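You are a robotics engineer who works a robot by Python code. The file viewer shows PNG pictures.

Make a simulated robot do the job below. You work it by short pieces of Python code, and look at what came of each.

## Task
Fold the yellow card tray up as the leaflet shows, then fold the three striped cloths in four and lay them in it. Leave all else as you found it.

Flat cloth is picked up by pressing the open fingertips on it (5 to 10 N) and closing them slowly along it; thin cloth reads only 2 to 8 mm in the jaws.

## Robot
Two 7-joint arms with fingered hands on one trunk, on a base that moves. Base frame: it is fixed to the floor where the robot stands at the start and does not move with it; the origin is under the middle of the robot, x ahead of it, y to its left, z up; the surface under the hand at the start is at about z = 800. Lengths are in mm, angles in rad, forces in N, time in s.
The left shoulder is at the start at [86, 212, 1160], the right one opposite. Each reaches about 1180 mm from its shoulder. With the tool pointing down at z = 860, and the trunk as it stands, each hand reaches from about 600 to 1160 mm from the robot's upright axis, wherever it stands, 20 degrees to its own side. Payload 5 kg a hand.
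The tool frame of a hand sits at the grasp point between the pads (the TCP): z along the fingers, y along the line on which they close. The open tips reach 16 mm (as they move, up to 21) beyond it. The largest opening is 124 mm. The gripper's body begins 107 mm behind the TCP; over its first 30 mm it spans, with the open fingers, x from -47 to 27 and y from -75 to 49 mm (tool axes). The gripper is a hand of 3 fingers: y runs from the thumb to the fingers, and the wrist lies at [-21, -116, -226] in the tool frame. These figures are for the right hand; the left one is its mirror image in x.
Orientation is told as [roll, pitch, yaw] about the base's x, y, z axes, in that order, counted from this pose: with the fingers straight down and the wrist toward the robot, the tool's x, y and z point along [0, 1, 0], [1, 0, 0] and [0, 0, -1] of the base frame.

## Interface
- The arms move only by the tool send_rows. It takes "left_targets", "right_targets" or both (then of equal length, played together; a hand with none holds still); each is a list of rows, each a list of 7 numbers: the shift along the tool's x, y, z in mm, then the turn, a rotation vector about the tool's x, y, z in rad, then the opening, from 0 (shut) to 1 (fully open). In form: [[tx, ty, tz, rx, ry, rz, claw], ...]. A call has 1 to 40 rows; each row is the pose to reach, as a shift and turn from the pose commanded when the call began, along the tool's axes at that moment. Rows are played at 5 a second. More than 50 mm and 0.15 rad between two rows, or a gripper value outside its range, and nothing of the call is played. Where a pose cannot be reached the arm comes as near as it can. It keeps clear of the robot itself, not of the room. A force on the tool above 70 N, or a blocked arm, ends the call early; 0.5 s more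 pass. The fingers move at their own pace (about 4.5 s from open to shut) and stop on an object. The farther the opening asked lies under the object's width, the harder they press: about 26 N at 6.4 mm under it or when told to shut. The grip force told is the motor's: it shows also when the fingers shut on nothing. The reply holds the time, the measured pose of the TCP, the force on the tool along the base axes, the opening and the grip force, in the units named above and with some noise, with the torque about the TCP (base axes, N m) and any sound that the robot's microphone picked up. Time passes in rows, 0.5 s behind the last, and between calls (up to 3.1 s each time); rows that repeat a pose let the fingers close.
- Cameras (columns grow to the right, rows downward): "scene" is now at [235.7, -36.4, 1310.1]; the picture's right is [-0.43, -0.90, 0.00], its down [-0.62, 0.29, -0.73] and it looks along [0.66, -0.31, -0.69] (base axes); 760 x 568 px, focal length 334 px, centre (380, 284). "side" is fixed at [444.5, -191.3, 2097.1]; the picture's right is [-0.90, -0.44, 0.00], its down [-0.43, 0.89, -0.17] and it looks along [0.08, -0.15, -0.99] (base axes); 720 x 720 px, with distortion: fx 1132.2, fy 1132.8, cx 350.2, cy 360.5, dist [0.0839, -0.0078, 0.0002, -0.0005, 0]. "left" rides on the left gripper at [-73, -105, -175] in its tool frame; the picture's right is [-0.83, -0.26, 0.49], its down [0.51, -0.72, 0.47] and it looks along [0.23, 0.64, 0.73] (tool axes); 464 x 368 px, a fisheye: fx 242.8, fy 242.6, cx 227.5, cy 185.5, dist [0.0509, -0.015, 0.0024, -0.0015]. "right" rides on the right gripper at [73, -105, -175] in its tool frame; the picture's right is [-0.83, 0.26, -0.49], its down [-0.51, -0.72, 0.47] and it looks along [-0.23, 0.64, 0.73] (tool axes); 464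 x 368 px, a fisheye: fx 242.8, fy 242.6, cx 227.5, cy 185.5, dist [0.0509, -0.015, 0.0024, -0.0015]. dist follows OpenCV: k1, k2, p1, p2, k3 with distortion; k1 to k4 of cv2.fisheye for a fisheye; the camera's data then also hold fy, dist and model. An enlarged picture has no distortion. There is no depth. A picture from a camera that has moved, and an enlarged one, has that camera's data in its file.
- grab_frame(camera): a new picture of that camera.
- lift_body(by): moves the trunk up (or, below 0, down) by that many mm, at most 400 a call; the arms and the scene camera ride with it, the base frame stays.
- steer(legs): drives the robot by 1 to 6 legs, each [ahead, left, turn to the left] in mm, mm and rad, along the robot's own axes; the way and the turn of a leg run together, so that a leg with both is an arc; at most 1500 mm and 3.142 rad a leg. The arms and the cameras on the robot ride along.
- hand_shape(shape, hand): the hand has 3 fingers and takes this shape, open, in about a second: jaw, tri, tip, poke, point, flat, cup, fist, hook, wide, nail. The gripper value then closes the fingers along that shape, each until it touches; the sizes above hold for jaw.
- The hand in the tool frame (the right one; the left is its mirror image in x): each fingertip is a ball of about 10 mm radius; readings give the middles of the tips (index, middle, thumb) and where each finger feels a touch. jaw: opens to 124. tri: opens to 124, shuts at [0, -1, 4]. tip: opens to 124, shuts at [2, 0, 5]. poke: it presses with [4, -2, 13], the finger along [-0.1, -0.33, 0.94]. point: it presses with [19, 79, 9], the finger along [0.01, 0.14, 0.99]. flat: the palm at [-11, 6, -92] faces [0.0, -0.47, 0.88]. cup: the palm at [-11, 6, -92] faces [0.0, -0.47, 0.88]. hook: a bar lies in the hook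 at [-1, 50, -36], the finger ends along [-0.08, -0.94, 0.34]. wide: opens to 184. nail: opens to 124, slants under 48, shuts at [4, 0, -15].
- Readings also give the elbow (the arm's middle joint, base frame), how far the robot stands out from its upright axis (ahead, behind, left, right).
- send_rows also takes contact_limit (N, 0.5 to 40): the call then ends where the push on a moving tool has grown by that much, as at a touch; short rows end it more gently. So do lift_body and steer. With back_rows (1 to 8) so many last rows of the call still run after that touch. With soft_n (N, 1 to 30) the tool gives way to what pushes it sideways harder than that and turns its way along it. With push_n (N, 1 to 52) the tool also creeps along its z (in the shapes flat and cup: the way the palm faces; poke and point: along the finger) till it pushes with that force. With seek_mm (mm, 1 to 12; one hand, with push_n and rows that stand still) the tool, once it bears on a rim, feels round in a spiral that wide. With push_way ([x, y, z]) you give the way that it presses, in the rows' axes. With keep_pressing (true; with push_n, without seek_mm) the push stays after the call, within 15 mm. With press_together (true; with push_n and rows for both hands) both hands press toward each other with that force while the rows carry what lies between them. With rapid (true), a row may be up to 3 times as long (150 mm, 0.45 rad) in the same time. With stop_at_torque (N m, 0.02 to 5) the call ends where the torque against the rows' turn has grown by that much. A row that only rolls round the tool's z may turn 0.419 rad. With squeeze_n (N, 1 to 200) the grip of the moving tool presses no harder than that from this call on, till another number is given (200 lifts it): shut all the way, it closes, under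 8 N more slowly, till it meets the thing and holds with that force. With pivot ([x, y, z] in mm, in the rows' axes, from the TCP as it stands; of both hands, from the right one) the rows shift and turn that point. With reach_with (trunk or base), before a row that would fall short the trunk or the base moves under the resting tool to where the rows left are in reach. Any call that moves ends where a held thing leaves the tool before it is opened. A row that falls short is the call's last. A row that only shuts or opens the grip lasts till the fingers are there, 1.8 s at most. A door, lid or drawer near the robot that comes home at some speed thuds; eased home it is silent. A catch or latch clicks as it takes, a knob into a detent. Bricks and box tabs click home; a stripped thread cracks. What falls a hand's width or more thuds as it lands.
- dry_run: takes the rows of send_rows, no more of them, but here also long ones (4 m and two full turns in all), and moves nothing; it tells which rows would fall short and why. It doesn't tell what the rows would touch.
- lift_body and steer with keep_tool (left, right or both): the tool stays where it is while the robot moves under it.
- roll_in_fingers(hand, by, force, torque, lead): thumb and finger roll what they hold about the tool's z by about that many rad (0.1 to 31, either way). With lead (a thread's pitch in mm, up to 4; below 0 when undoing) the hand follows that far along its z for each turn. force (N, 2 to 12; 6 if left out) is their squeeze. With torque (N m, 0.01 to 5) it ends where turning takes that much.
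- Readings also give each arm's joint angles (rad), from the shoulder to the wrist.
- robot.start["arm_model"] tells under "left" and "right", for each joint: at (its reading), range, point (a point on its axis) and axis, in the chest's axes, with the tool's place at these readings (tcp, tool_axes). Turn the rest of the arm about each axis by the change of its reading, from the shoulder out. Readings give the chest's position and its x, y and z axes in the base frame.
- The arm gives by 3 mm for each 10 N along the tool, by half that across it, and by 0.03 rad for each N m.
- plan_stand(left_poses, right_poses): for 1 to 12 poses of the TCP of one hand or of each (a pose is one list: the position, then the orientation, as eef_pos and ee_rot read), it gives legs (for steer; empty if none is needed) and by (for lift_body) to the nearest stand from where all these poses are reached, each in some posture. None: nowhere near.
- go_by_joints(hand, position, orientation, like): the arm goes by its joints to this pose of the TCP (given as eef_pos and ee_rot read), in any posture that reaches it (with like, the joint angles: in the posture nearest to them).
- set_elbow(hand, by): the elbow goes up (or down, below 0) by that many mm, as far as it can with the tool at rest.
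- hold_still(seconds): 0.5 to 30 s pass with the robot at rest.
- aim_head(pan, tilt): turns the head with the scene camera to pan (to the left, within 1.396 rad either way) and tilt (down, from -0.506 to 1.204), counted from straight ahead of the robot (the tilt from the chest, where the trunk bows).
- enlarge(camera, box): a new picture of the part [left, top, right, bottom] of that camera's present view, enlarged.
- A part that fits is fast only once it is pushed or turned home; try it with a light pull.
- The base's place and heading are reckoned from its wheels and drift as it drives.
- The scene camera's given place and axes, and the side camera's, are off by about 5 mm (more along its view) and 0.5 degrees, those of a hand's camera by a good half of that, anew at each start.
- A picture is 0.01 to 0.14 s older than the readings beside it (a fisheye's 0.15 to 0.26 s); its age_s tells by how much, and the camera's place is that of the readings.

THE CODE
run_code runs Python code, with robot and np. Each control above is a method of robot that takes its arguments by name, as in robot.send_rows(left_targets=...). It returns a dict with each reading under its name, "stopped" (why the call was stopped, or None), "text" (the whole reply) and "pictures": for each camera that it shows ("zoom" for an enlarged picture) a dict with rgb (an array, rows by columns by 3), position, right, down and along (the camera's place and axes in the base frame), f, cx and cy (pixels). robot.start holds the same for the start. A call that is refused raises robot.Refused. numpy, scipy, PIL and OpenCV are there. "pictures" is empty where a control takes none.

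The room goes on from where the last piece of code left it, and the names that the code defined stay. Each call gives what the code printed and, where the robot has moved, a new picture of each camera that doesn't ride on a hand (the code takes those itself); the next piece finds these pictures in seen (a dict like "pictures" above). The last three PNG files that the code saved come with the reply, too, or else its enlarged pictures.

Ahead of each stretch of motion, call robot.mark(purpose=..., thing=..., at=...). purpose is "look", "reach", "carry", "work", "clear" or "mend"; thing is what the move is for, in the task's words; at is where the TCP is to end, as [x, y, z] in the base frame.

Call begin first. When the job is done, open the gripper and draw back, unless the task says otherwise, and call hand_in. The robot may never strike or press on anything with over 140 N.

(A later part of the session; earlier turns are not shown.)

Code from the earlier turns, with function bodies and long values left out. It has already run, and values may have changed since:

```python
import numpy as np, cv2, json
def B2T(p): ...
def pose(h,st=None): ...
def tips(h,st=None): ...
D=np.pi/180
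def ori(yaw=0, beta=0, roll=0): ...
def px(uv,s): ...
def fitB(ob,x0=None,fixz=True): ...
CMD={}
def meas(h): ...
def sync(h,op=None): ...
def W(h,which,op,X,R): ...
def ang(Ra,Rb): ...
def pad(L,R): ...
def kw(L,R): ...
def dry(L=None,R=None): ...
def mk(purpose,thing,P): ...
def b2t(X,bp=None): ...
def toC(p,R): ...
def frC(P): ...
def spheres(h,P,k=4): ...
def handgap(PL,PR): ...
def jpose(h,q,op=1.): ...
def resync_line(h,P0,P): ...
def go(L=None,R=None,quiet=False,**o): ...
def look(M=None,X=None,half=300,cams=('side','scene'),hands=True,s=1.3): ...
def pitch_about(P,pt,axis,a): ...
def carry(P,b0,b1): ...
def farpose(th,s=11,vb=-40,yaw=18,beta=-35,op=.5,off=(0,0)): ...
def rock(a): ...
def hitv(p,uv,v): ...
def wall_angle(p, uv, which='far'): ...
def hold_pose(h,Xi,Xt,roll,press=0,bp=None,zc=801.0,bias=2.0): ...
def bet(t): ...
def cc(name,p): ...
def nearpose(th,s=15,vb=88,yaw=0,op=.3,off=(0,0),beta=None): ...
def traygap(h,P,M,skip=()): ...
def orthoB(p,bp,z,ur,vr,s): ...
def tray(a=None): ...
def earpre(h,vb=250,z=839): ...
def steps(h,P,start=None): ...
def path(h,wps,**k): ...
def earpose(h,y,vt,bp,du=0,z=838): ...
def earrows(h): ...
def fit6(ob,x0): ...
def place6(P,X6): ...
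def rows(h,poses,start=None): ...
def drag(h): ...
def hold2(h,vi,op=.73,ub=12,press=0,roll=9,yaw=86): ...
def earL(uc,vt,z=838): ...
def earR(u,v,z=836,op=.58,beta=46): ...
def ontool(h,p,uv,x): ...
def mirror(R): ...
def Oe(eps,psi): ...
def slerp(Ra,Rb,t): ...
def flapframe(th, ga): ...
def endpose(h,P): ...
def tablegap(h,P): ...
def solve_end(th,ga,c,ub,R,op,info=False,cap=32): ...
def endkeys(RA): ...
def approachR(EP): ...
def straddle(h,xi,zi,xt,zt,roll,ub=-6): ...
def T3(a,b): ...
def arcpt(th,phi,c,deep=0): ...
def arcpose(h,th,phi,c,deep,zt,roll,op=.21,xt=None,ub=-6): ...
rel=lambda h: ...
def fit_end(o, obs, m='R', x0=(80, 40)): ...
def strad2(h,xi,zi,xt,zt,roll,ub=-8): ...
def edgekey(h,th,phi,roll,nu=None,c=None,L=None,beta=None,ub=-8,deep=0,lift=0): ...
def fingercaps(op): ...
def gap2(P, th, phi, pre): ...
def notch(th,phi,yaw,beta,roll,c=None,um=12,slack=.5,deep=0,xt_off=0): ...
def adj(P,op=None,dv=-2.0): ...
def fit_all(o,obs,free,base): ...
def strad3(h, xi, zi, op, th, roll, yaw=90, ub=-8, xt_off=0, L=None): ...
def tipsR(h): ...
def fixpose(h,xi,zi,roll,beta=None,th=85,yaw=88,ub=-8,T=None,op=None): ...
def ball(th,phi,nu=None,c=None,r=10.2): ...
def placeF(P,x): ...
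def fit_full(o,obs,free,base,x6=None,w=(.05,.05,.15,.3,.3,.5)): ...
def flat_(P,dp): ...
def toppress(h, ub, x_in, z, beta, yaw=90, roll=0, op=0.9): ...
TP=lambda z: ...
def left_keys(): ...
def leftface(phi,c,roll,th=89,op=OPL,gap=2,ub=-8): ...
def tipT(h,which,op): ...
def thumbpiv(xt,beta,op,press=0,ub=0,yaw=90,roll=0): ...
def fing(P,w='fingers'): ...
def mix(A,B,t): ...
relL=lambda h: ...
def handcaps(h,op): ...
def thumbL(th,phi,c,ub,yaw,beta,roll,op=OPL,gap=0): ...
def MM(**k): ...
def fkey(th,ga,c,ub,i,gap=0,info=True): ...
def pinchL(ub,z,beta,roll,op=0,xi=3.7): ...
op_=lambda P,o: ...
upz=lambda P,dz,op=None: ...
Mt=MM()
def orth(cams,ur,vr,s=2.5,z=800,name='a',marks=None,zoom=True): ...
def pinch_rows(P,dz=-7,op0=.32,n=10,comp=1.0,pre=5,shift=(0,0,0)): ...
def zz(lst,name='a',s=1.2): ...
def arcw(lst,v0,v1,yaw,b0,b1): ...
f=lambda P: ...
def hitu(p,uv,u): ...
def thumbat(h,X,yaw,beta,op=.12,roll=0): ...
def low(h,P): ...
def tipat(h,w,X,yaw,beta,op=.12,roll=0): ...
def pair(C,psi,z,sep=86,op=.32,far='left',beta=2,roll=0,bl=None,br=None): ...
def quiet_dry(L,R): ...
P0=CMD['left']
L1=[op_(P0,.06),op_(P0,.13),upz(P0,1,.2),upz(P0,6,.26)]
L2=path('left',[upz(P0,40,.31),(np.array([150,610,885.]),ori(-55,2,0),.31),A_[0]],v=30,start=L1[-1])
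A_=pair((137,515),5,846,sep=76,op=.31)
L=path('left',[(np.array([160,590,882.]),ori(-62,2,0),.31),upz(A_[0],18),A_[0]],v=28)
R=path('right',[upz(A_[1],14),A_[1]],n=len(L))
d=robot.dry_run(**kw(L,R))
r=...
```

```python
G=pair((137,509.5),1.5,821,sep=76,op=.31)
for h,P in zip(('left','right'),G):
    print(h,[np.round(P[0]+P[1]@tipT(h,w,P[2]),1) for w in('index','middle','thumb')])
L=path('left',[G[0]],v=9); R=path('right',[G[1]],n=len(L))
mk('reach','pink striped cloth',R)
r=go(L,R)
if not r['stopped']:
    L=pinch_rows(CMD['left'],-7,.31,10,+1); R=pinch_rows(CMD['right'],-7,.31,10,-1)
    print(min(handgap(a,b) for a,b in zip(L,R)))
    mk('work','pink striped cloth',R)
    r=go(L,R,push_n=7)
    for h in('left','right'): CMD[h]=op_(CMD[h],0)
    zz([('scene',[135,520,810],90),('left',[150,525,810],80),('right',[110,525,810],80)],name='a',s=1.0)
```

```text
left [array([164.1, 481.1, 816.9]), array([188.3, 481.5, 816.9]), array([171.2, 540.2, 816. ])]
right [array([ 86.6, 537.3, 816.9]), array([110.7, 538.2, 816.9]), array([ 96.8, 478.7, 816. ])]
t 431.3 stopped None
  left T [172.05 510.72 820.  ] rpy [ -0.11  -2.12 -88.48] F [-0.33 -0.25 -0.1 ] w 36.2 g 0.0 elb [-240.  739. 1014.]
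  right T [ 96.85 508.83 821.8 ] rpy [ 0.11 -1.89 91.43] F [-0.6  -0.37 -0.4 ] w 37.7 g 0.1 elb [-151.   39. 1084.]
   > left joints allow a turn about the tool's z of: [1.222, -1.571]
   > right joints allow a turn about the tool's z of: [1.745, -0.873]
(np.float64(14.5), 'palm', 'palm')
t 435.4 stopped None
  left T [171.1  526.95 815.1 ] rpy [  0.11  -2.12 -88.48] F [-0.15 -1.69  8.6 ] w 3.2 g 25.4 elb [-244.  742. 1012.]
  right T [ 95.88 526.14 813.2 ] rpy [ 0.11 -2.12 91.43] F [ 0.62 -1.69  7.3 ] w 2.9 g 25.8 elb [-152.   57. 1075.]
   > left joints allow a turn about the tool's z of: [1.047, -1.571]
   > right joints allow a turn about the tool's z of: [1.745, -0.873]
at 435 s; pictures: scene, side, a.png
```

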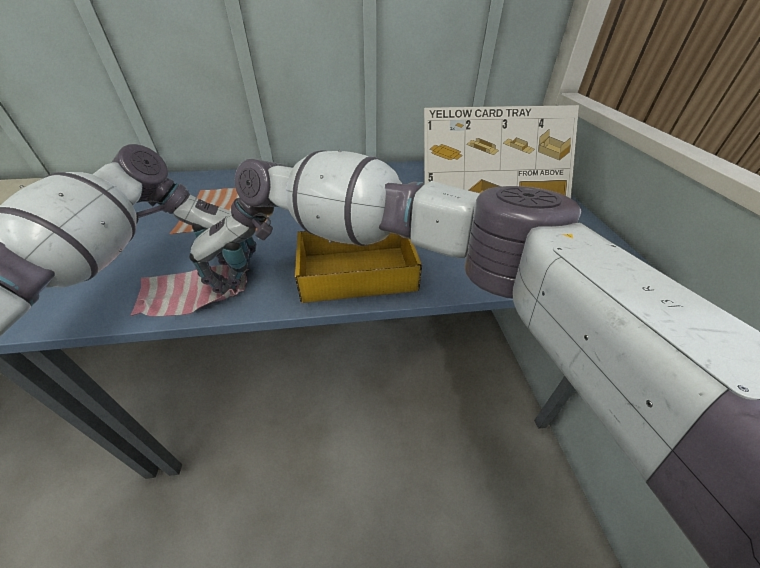

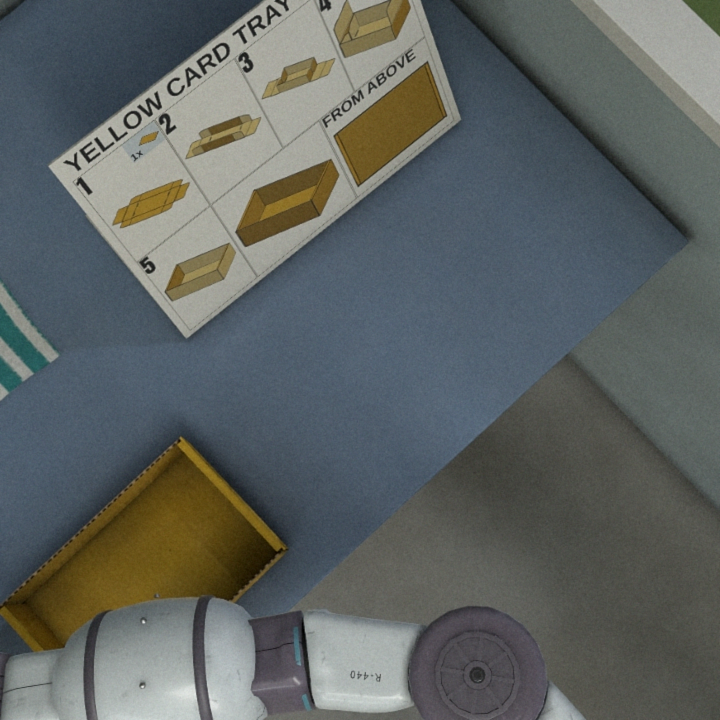

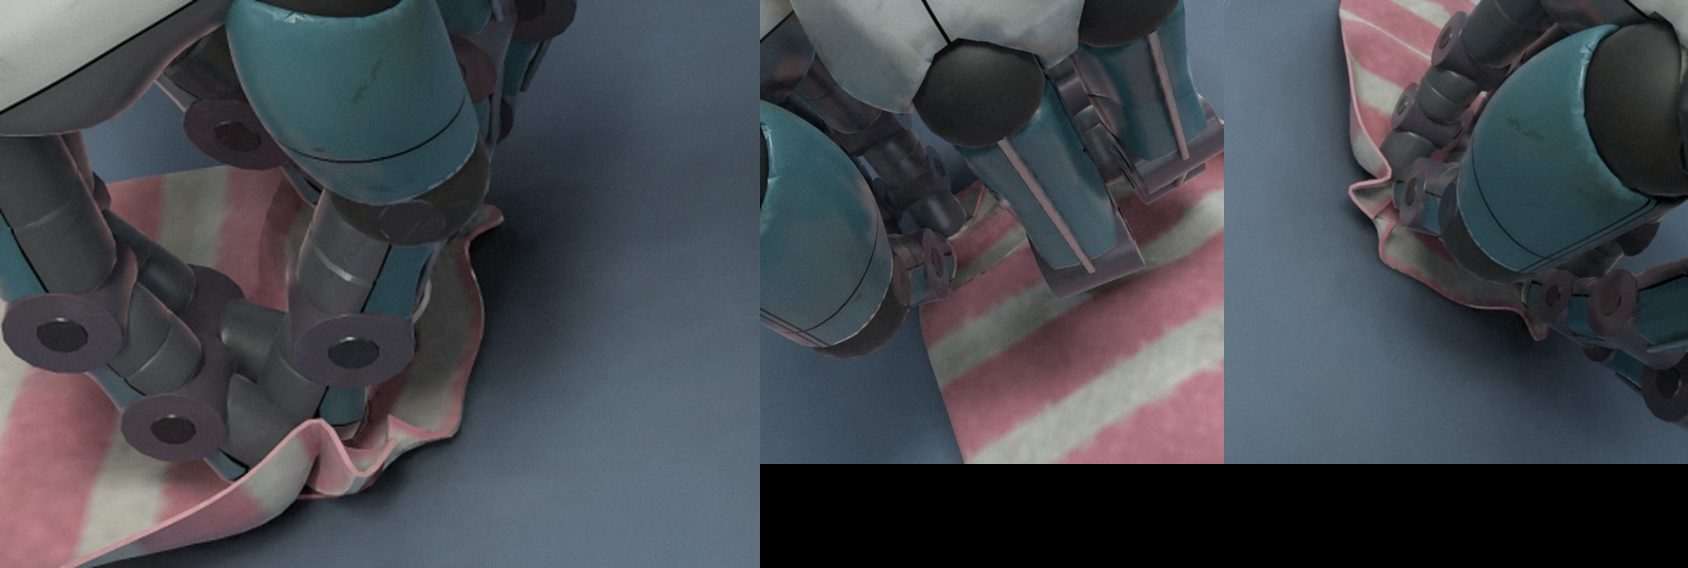

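```python
L=[upz(CMD['left'],z,0) for z in(3,8,16,26,36,45)]; R=[upz(CMD['right'],z,0) for z in(3,8,16,26,36,45)]
mk('carry','pink striped cloth',R)
r=go(L,R)
zz([('scene',[125,560,820],130),('left',[150,545,830],100),('right',[110,525,830],100)],name='a',s=1.0)
```

```text
t 436.8 stopped stopped in row 5 (left hand): the held thing left the tool; the commanded pose is now the measured one
  left T [171.8  528.12 843.5 ] rpy [  0.11  -1.78 -88.6 ] F [ 0.03 -0.32  0.  ] w 0.0 g 26.1 elb [-240.  746. 1023.]
  right T [ 95.7  526.28 842.6 ] rpy [ 0.11 -1.89 91.43] F [-0.93 -0.62 -0.4 ] w 1.2 g 25.8 elb [-149.   54. 1089.]
   > left joints allow a turn about the tool's z of: [1.571, -1.571]
   > right joints allow a turn about the tool's z of: [1.745, -0.873]
   > stopped in row 5 (left hand): the held thing left the tool; the commanded pose is now the measured one
at 437 s; pictures: scene, side, a.png
```

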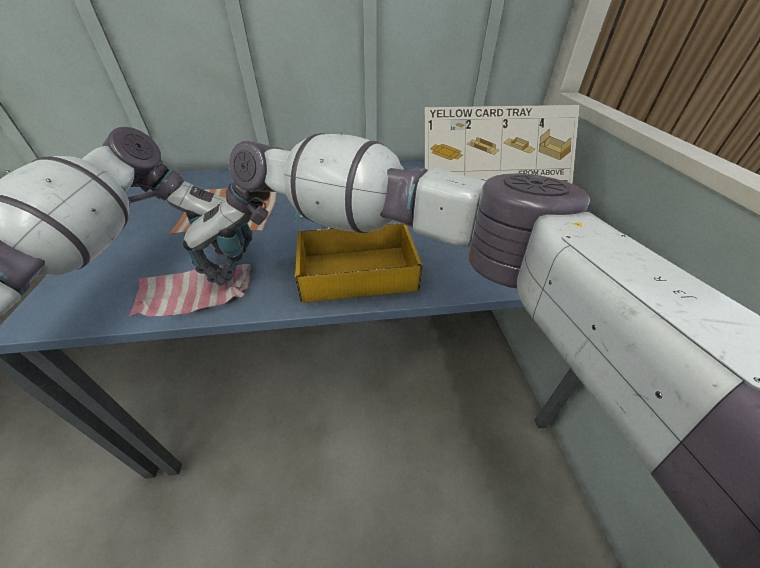

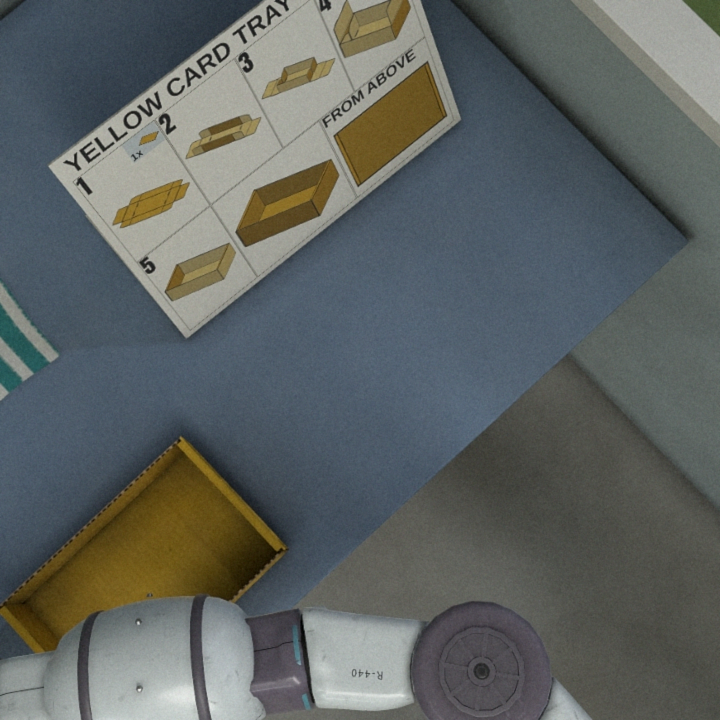

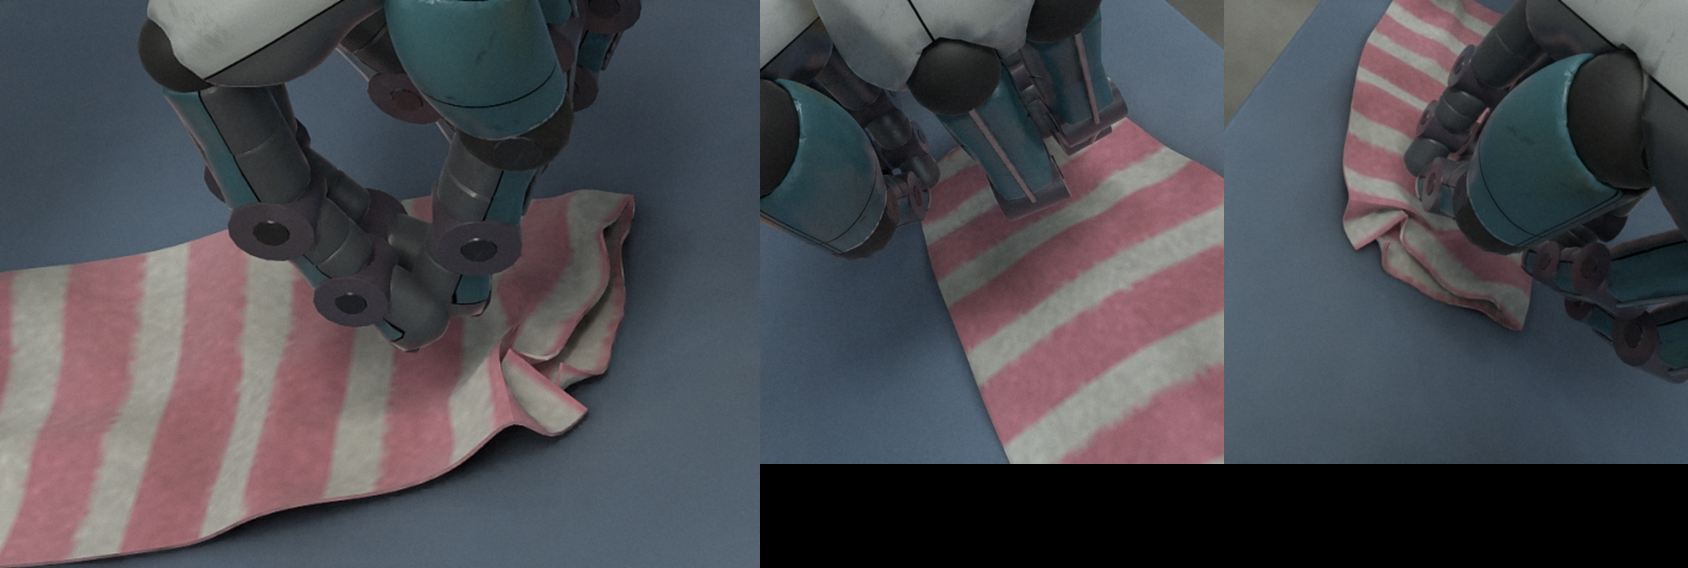

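```python
sync('left',0); sync('right',0)
orth(['scene','left','right'],(20,230),(450,620),s=3,name='a')
zz([('scene',[120,505,805],70),('right',[130,500,805],75)],name='b',s=1.3)
for h in('left','right'): print(h,B2T(tips(h)).round(1))
```

```text
left [[165.2 521.  839.2]
 [187.2 524.2 840.9]
 [173.2 531.3 843.5]]
right [[ 87.3 534.1 839.8]
 [111.9 533.3 839.7]
 [ 97.8 525.2 842.6]]
at 437 s; pictures: a.png, b.png
```

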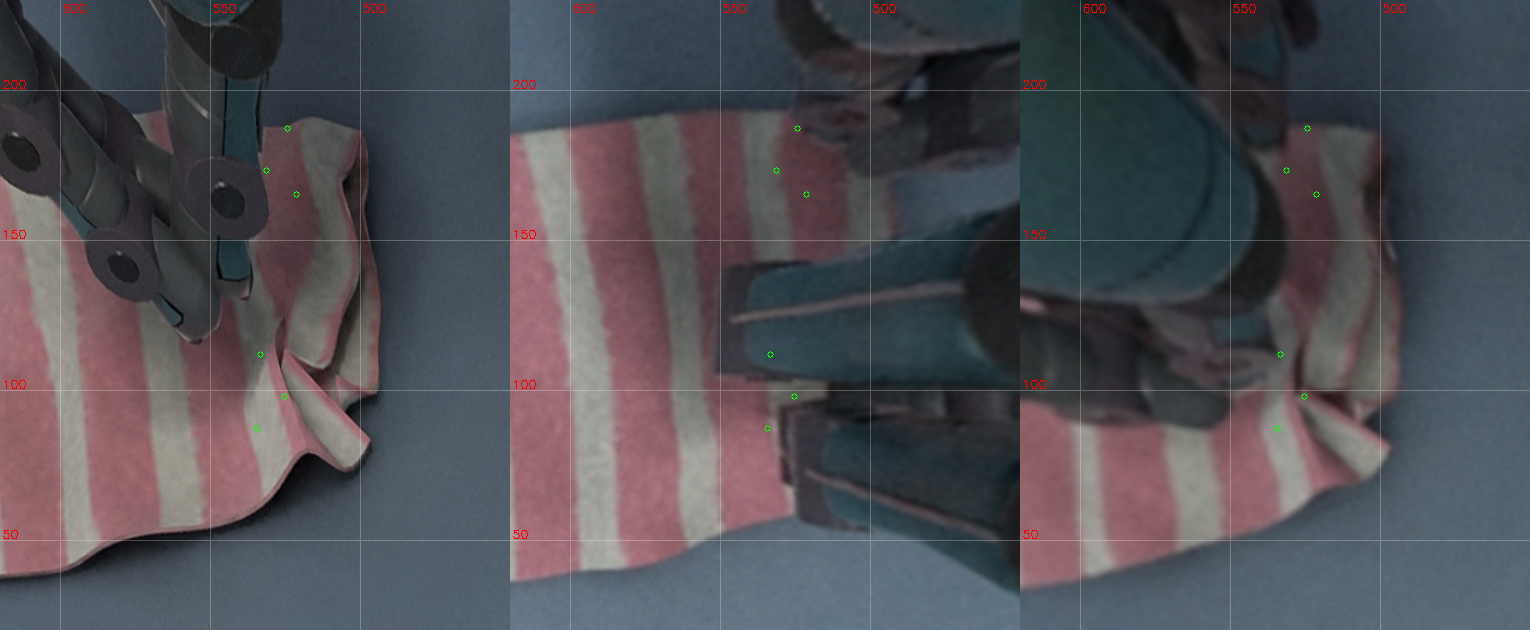

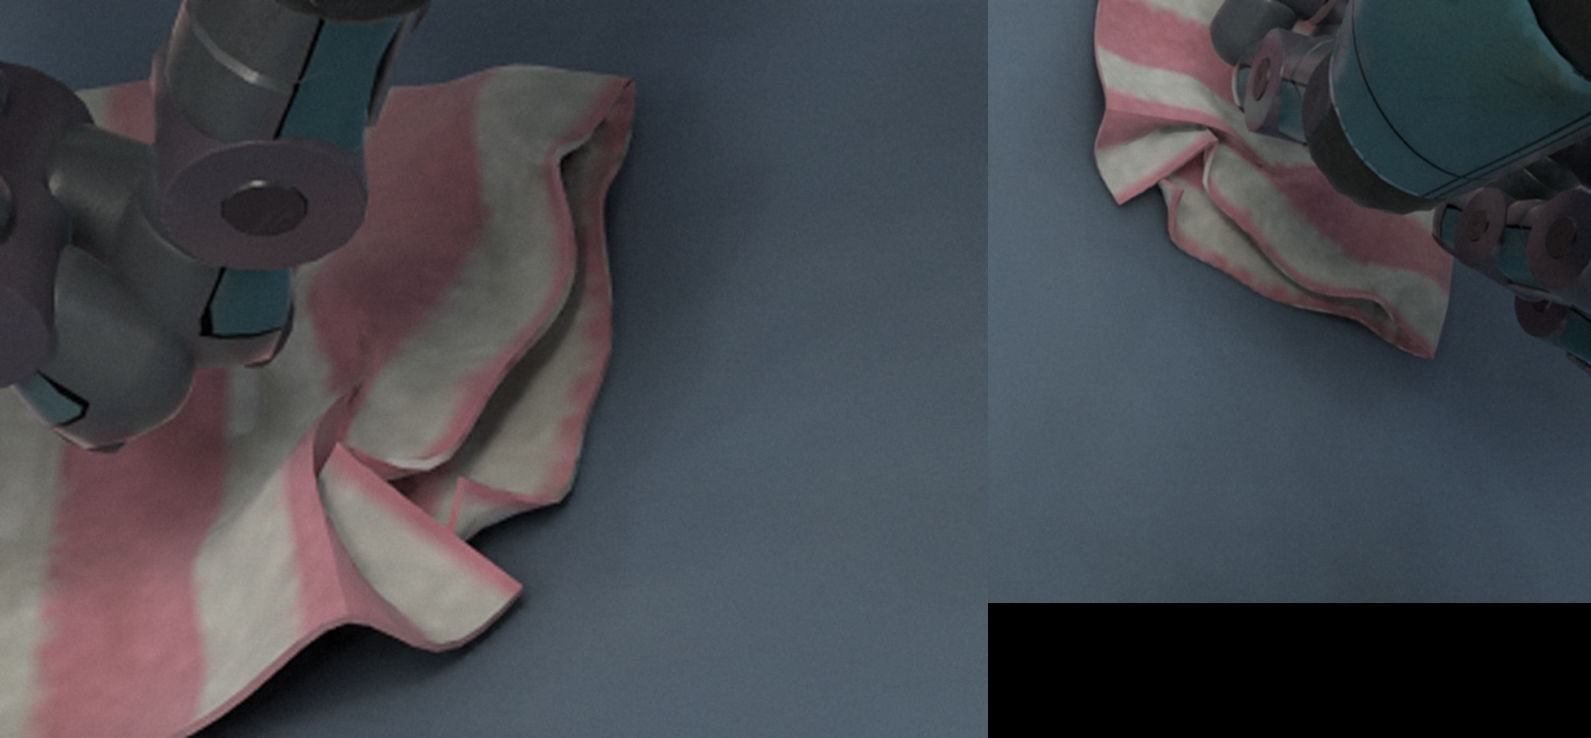

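```python
orth(['scene','left'],(0,230),(560,780),s=3,name='a')
zz([('scene',[100,715,800],80),('left',[100,700,800],90)],name='b',s=1.3)
```

```text
at 437 s; pictures: a.png, b.png
```

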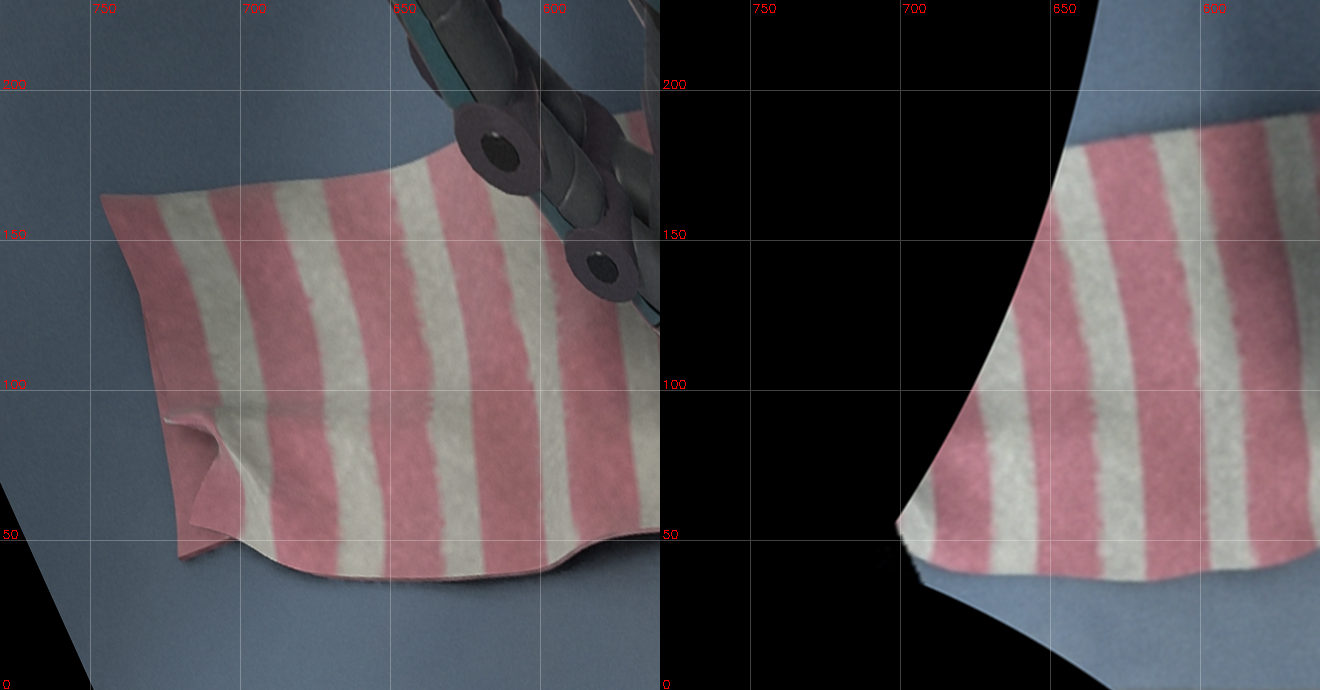

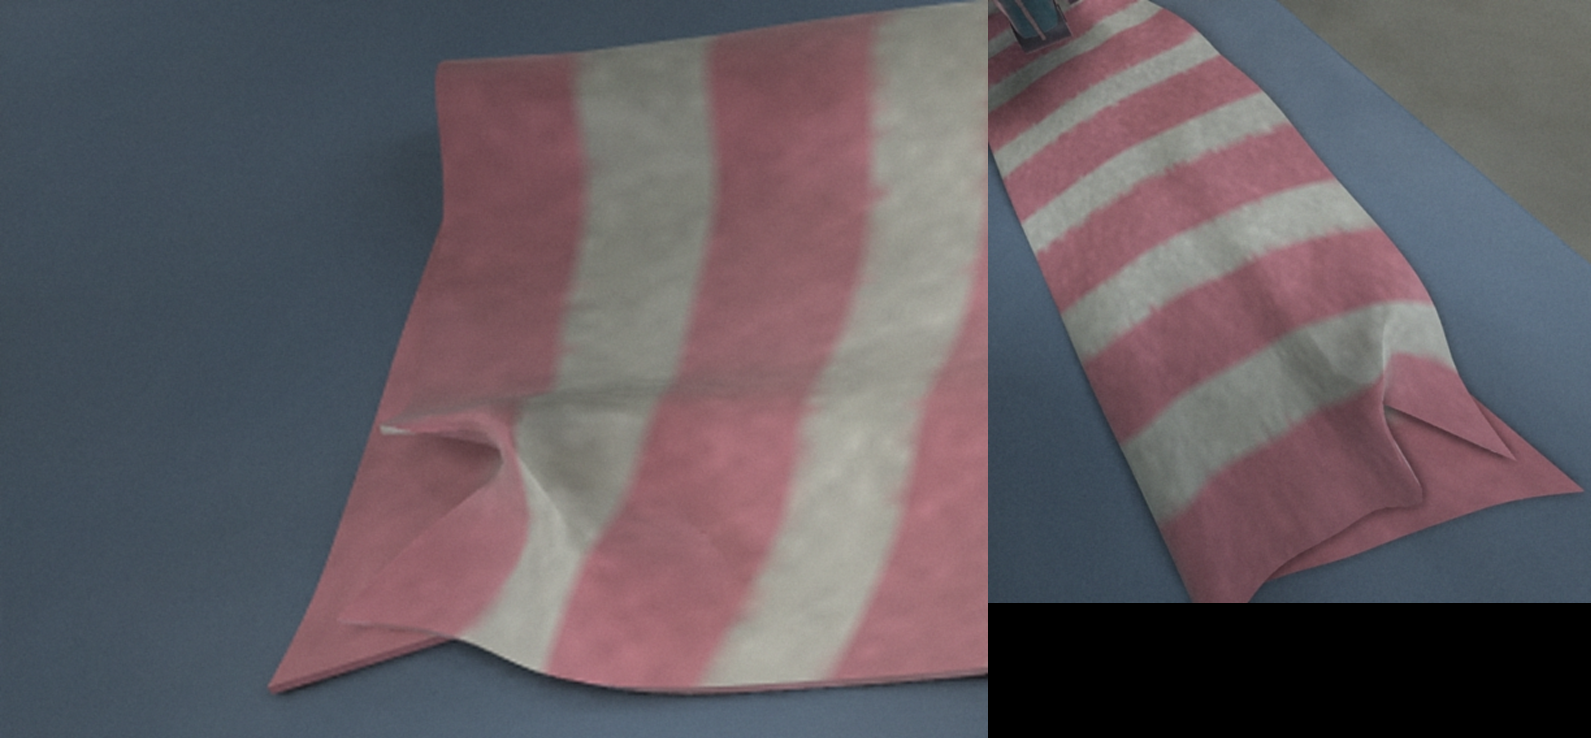

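```python
def tipsP(h,P): return [np.round(P[0]+P[1]@tipT(h,w,P[2]),1) for w in('index','middle','thumb')]
psi=10.0; e=np.array([np.cos(psi*D),np.sin(psi*D)]); n_out=np.array([-e[1],e[0]])
E0=np.array([44,720.]); op=.47
span=21+op*124
C=E0+e*(58+3)+n_out*(10-span/2)
G=pair(C,psi,822,sep=73,op=op,roll=1.5,bl=4,br=0)
for h,P in zip(('left','right'),G): print(h,P[0].round(1),tipsP(h,P))
print(handgap(*G))
H=[upz(G[0],24),upz(G[1],24)]
L=path('left',[upz(op_(CMD['left'],.2),10),upz(G[0],36),H[0]],v=30); R=path('right',[upz(op_(CMD['right'],.2),10),upz(G[1],36),H[1]],n=len(L))
print(len(L),len(R),min(handgap(a,b) for a,b in zip(*pad(L,R))))
def T_pair(vb,z,ub=8,sep=73,op=0,b=2): 
    c=b2t([ub,vb,0]); return pair(c[:2],1.8,z,sep=sep,op=op,roll=1.5,beta=b)
seq=[H,G,pair(C-n_out*90,6,1040,sep=73,op=0,roll=1.5),T_pair(200,1115),T_pair(90,1115),T_pair(60,1020),T_pair(-65,897),T_pair(0,870),T_pair(45,832),T_pair(27,826)]
print(quiet_dry([s[0] for s in seq],[s[1] for s in seq]))
Mt_=Mt
for s in seq[5:]: print(s[0][0].round(),traygap('left',s[0],Mt),traygap('right',s[1],Mt))
```

```text
left [142.2 707.2 822. ] [array([140.3, 667.3, 819.6]), array([164.2, 671. , 819. ]), array([135.3, 745.9, 815.1])]
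right [ 70.3 694.5 822. ] [array([ 55.2, 731.1, 816.5]), array([ 78.9, 735.8, 817.1]), array([ 77.3, 655.5, 817.9])]
(np.float64(17.3), 'palm', 'palm')
12 12 (np.float64(11.8), 'palm', 'palm')
every row is in reach
[ 167.  307. 1020.] (134.3, 'middle2', 'far') (138.2, 'index2', 'near')
[171. 182. 897.] (21.0, 'middle2', 'far') (35.4, 'index2', 'near')
[169. 247. 870.] (9.7, 'middle1', 'far') (30.7, 'index2', 'near')
[168. 292. 832.] (7.1, 'middle0', 'far') (7.8, 'middle0', 'Lin')
[168. 274. 826.] (7.1, 'middle0', 'far') (11.5, 'index2', 'floor')
at 437 s; pictures: scene, side
```

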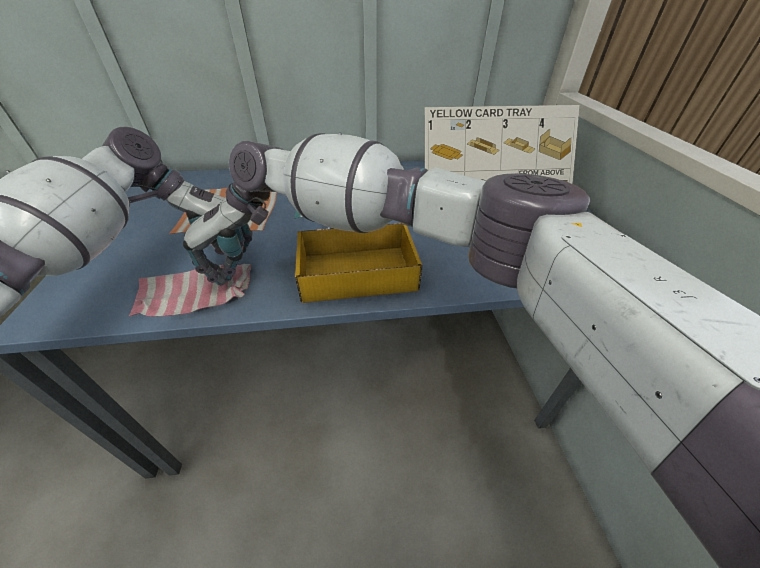

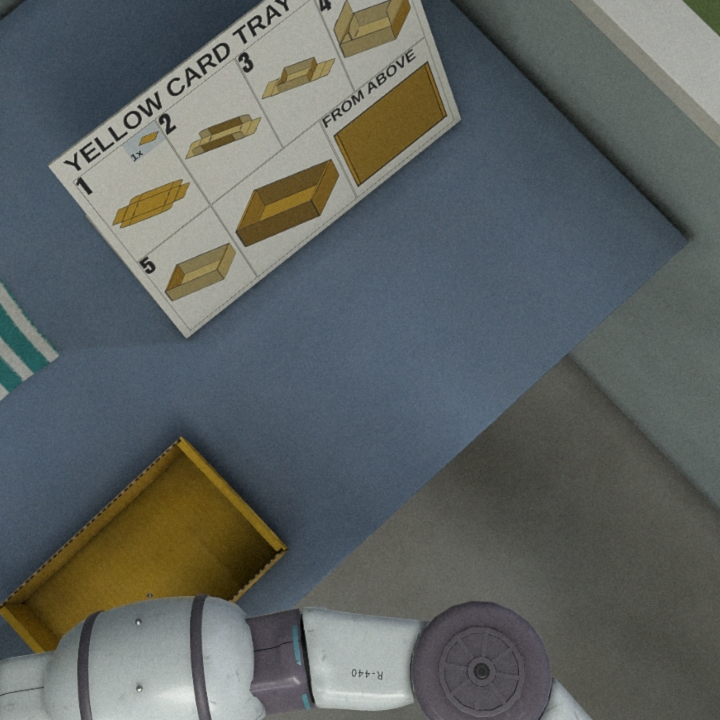

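```python
G=pair(C,psi,822,sep=72,op=op,roll=1.8,bl=3.2,br=-.3)
H=[upz(G[0],22),upz(G[1],22)]
L=path('left',[(CMD['left'][0]+[-6,45,16],CMD['left'][1],.2),upz(G[0],36),H[0]],v=28); R=path('right',[(CMD['right'][0]+[-6,45,16],CMD['right'][1],.2),upz(G[1],36),H[1]],n=len(L))
print(len(L),len(R),min(handgap(a,b) for a,b in zip(*pad(L,R))))
mk('reach','pink striped cloth',R)
r=go(L,R)
orth(['scene','left','right'],(10,210),(610,790),s=3,name='a')
```

```text
11 11 (np.float64(12.7), 'palm', 'palm')
t 439.5 stopped None
  left T [141.84 707.47 843.6 ] rpy [ -1.78  -3.38 -80.29] F [-0.34 -0.47 -0.2 ] w 56.0 g 0.1 elb [-293.  815. 1031.]
  right T [ 71.19 694.15 844.3 ] rpy [ -1.89   0.4  100.19] F [-0.64 -0.27 -0.3 ] w 55.7 g 0.1 elb [-183.  249. 1098.]
   > left joints allow a turn about the tool's z of: [0.873, -1.571]
   > right joints allow a turn about the tool's z of: [1.571, -0.175]
at 440 s; pictures: scene, side, a.png
```

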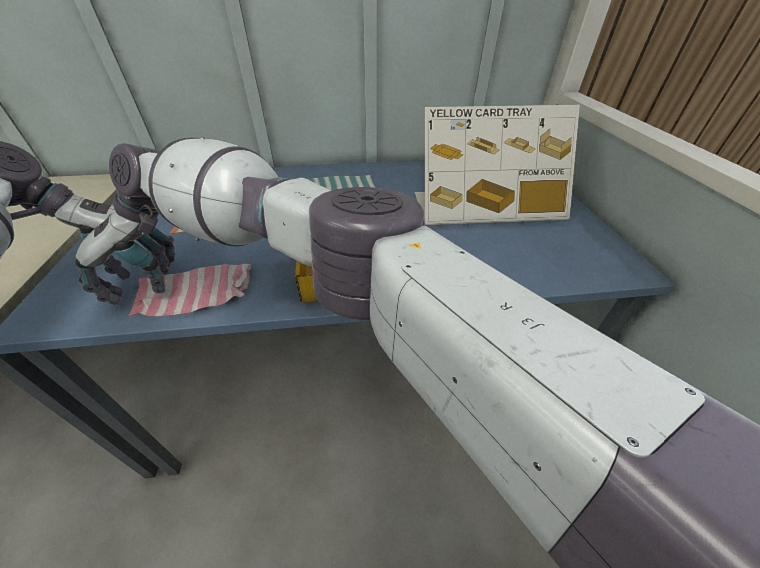

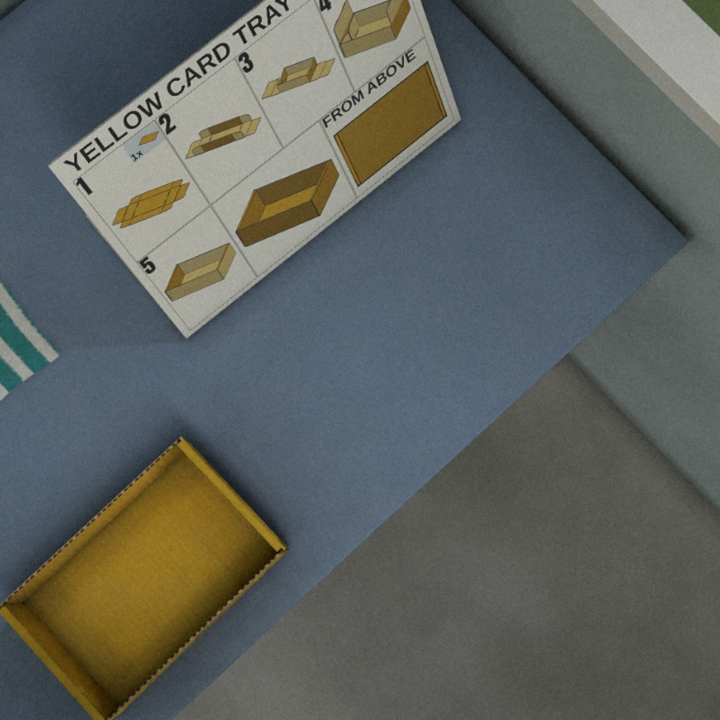

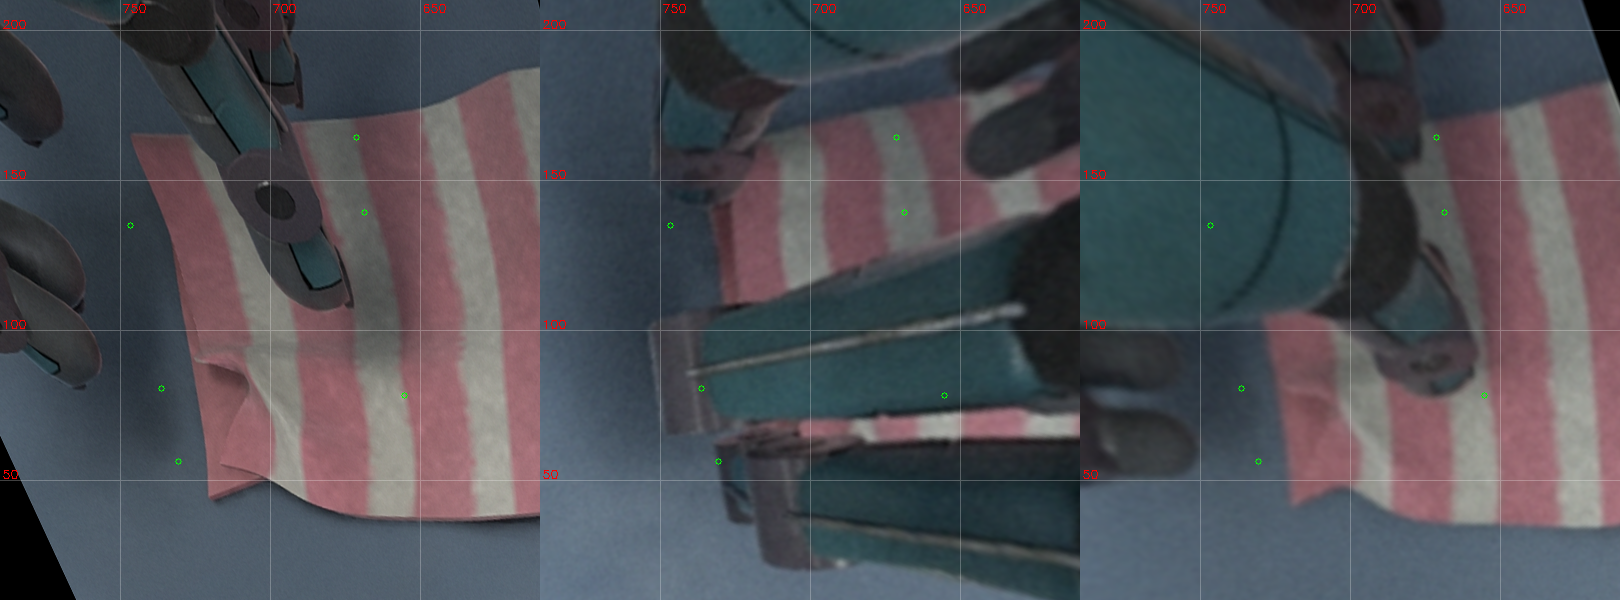

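```python
nn=np.array([n_out[0],n_out[1],0])
G=[(G[0][0]-nn*7+[-2,0,0],G[0][1],op),(G[1][0]-nn*3,G[1][1],op)]
L=path('left',[G[0]],v=9); R=path('right',[G[1]],n=len(L))
mk('reach','pink striped cloth',R)
r=go(L,R,quiet=True)
t0={h:np.array(r[h+'_torque']) if h+'_torque' in r else None for h in('left','right')}
print([k for k in r.keys()])
if not r['stopped']:
    L=pinch_rows(CMD['left'],-7,op,14,-1)[:5]; R=pinch_rows(CMD['right'],-7,op,14,+1)[:5]
    r2=go(L,R,push_n=7)
    print(r2['text'])
```

```text
['stopped', 'text', 't', 'left_eef_pos', 'left_ee_rot', 'left_ft_force', 'left_wrist_torque', 'left_width', 'left_finger_force', 'left_shape', 'left_fingertips', 'left_joint angles', 'left_elbow', 'right_eef_pos', 'right_ee_rot', 'right_ft_force', 'right_wrist_torque', 'right_width', 'right_finger_force', 'right_shape', 'right_fingertips', 'right_joint angles', 'right_elbow', "left joints allow a turn about the tool's z of", "right joints allow a turn about the tool's z of", 'trunk travel left (down, up)', 'robot x, y, heading', 'stands out', 'chest position', 'chest axes', 'head pan, tilt', 'pictures']
t 442.5 stopped None
  left T [140.3  699.85 816.7 ] rpy [ -1.72  -2.92 -79.77] F [ 0.45 -0.03  8.3 ] w 57.4 g 0.0 elb [-296.  814. 1021.]
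  right T [ 71.39 691.4  814.9 ] rpy [ -2.01   0.4  100.25] F [-0.89 -0.71  8.1 ] w 58.3 g 0.0 elb [-188.  253. 1080.]
   > left_mean force: [0.28, -0.11, 8.06]
   > left_touch: [-, -, [-4.9, -45.1, 16.1]]
   > right_mean force: [-1.0, -0.23, 9.15]
   > right_touch: [[14.3, 41.3, 15.6], -, -]
   > left joints allow a turn about the tool's z of: [0.873, -1.571]
   > right joints allow a turn about the tool's z of: [1.571, 0.0]
t: 442.5
left_eef_pos: [813.3, 318.2, 816.7]
left_ee_rot: [-0.03, -0.051, -1.796]
left_ft_force: [0.4, -0.2, 8.3]
left_mean force: [0.28, -0.11, 8.06]
left_wrist_torque: [0.39, -0.12, -0.02]
left_width: 57.4
left_finger_force: 0.0
left_shape: wide
left_fingertips: [[-8.9, 37.8, 5.2], [16.2, 39.2, 5.6], [-0.5, -39.8, 4.2]]
left_touch: [-, -, [-4.9, -45.1, 16.1]]
left_joint angles: [1.676, 0.787, -0.906, 0.946, 1.808, -1.508, -1.349]
left_elbow: [457.0, 594.0, 1021.0]
right_eef_pos: [746.6, 337.5, 814.9]
right_ee_rot: [-0.035, 0.007, 1.346]
right_ft_force: [-1.1, -0.3, 8.1]
right_mean force: [-1.0, -0.23, 9.15]
right_wrist_torque: [0.0, -0.09, -0.04]
right_width: 58.3
right_finger_force: 0.0
right_shape: wide
right_fingertips: [[9.2, 38.1, 4.7], [-16.4, 39.7, 5.1], [-0.4, -40.5, 3.0]]
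right_touch: [[14.3, 41.3, 15.6], -, -]
right_joint angles: [1.948, -0.314, -1.501, 0.604, 1.864, -1.068, -0.986]
right_elbow: [335.9, 36.0, 1080.1]
left joints allow a turn about the tool's z of: [0.873, -1.571]
right joints allow a turn about the tool's z of: [1.571, 0.0]
trunk travel left (down, up): [-354.0, 210.0]
robot x, y, heading: [-131.6, 270.0, -0.402]
stands out: [900.0, 280.0, 660.0, 300.0]
chest position: [-71.9, 240.4, 1171.4]
chest axes: [[0.7787, -0.3294, -0.534], [0.3901, 0.9208, 0.0008], [0.4915, -0.2089, 0.8455]]
head pan, tilt: [-0.12, 0.75]
at 443 s; pictures: scene, side
```

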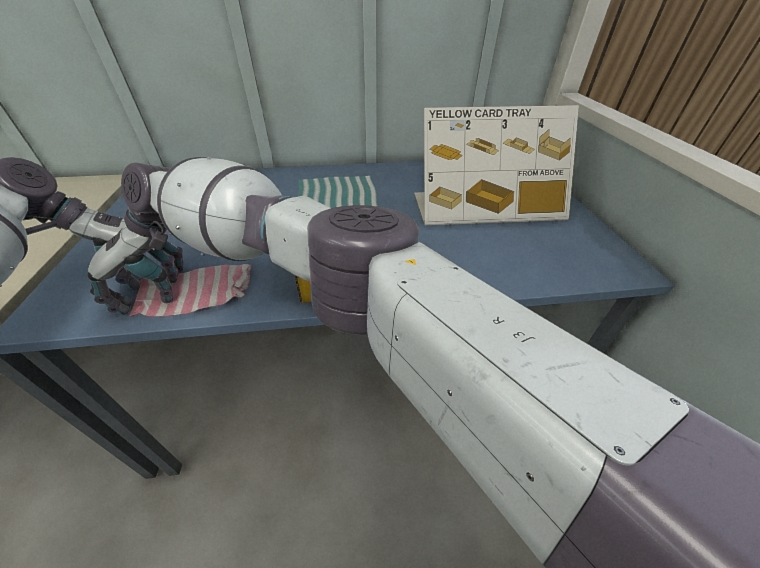

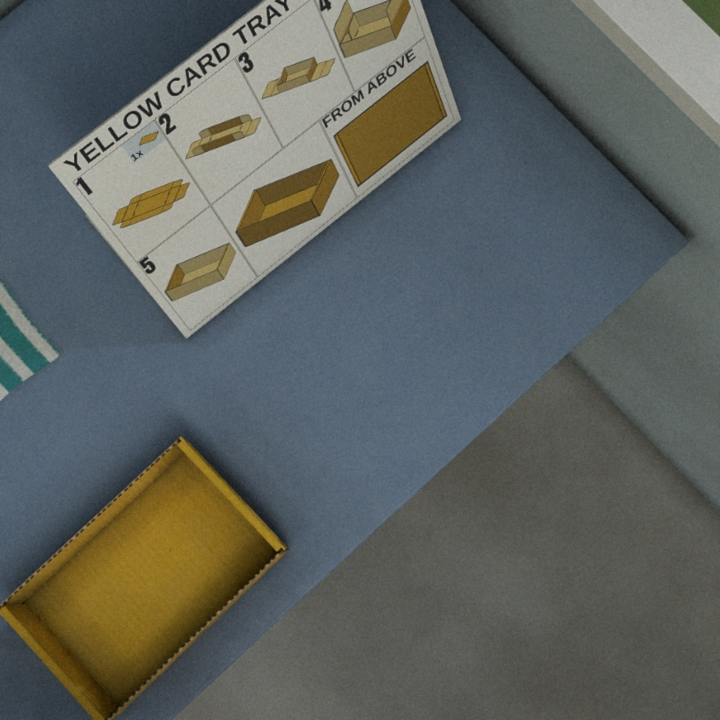

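```python
def cop(h,r1,r0):
    F=np.array(r1.get(h+'_mean force',r1[h+'_ft_force']),float)-np.array(r0[h+'_ft_force'],float); M=np.array(r1[h+'_wrist_torque'],float)-np.array(r0[h+'_wrist_torque'],float)
    p,R=pose(h,r1); Ft=R.T@F; Mt_=R.T@M*1000
    z=15; y=(Mt_[0]+z*Ft[1])/Ft[2]; x=(z*Ft[0]-Mt_[1])/Ft[2]
    return Ft.round(1),round(x,1),round(y,1)
for h in('left','right'): print(h,r[h+'_wrist_torque'],r[h+'_ft_force'],cop(h,r2,r),B2T(tips(h)).round(1))
zz([('scene',[100,700,805],85),('left',[130,700,805],75),('right',[80,690,805],75)],name='a',s=1.0)
```

```text
left [0.04, -0.05, 0.01] [-0.3, -0.1, 0.1] (array([ 0.3,  0.3, -8. ]), np.float64(-2.1), np.float64(-45.4)) [[138.1 660.8 813.7]
 [163.1 663.9 812.6]
 [132.7 738.7 810.5]]
right [0.06, -0.1, -0.05] [-0.6, -0.1, -0.4] (array([ 0. , -0.3, -9.6]), np.float64(-0.4), np.float64(-5.9)) [[ 55.7 727.3 809.6]
 [ 80.6 733.4 810.1]
 [ 79.1 651.6 812.2]]
at 443 s; pictures: a.png
```

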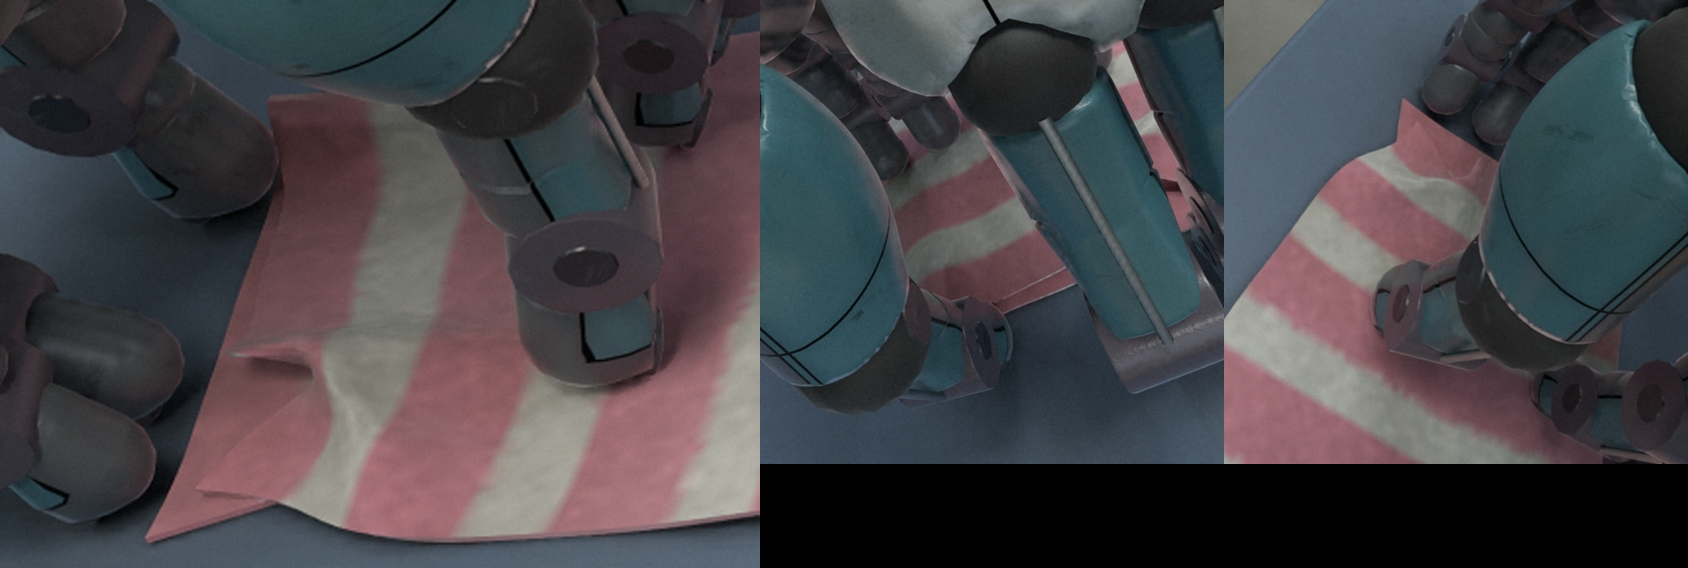

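```python
def close_rows(P,op0,n,comp,dbeta=0,pre=2,dz=0):
    p,R,_=P; y=R[:,1].copy(); y[2]=0; y/=np.linalg.norm(y); x=np.cross(y,[0,0,1.])
    from scipy.spatial.transform import Rotation as Rot
    R1=Rot.from_rotvec(x*dbeta*D).as_matrix()@R
    p1=p+[0,0,dz]
    out=[(p1,R1,op0)]*pre
    tot=op0*62-1.5
    for i in range(1,n+1):
        out.append((p1-y*comp*tot*max(0,(i-.5)/n),R1,op0*(1-i/n)))
    out+=[(p1-y*comp*tot,R1,0)]*2
    return out
L=close_rows(CMD['left'],op,14,-1,dbeta=-1.45,dz=-1); R=close_rows(CMD['right'],op,14,+1)
print(tipsP('left',op_(CMD['left'],op)),tipsP('left',L[0]),tipsP('left',L[-1]),tipsP('right',R[-1]))
print(min(handgap(a,b) for a,b in zip(L,R)))
```

```text
[array([138.5, 660. , 813.6]), array([162.4, 663.8, 812.9]), array([133.2, 738.6, 810.6])] [array([138.5, 660.1, 811.7]), array([162.4, 663.9, 810.9]), array([133.2, 738.8, 810.6])] [array([138.3, 661.2, 812. ]), array([162.1, 665.4, 811.3]), array([143.2, 683.4, 812.4])] [array([ 66.1, 672.5, 810.3]), array([ 89.9, 676.8, 811.2]), array([ 78.4, 653.4, 812. ])]
(np.float64(13.9), 'palm', 'palm')
at 443 s; pictures: none, as the robot has not moved
```

```python
mk('work','pink striped cloth',R)
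r3=go(L,R,push_n=7)
for h in('left','right'): CMD[h]=op_(CMD[h],0); print(h,cop(h,r3,r),B2T(tips(h)).round(1))
zz([('scene',[105,675,808],85),('left',[140,675,808],75),('right',[80,665,808],75)],name='a',s=1.0)
```

```text
t 446.6 stopped None
  left T [144.68 672.8  813.7 ] rpy [ -1.78  -2.01 -79.77] F [-1.57  1.39  7.8 ] w 13.3 g 25.7 elb [-290.  806. 1017.]
  right T [ 75.73 665.2  813.9 ] rpy [ -2.01   0.   100.14] F [1.39 0.81 7.8 ] w 9.9 g 26.5 elb [-176.  218. 1075.]
   > right_touch: [[12.6, 14.0, 15.7], -, -]
   > left joints allow a turn about the tool's z of: [0.873, -1.571]
   > right joints allow a turn about the tool's z of: [1.571, -0.175]
left (array([-1.3, -1.5, -7.7]), np.float64(3.0), np.float64(5.5)) [[140.2 658.5 809.6]
 [162.7 662.  810.9]
 [141.7 682.  812.1]]
right (array([-2.4,  0.8, -8.1]), np.float64(6.8), np.float64(14.3)) [[ 64.8 677.7 809.4]
 [ 89.4 681.8 811.4]
 [ 75.6 659.3 813. ]]
at 447 s; pictures: scene, side, a.png
```

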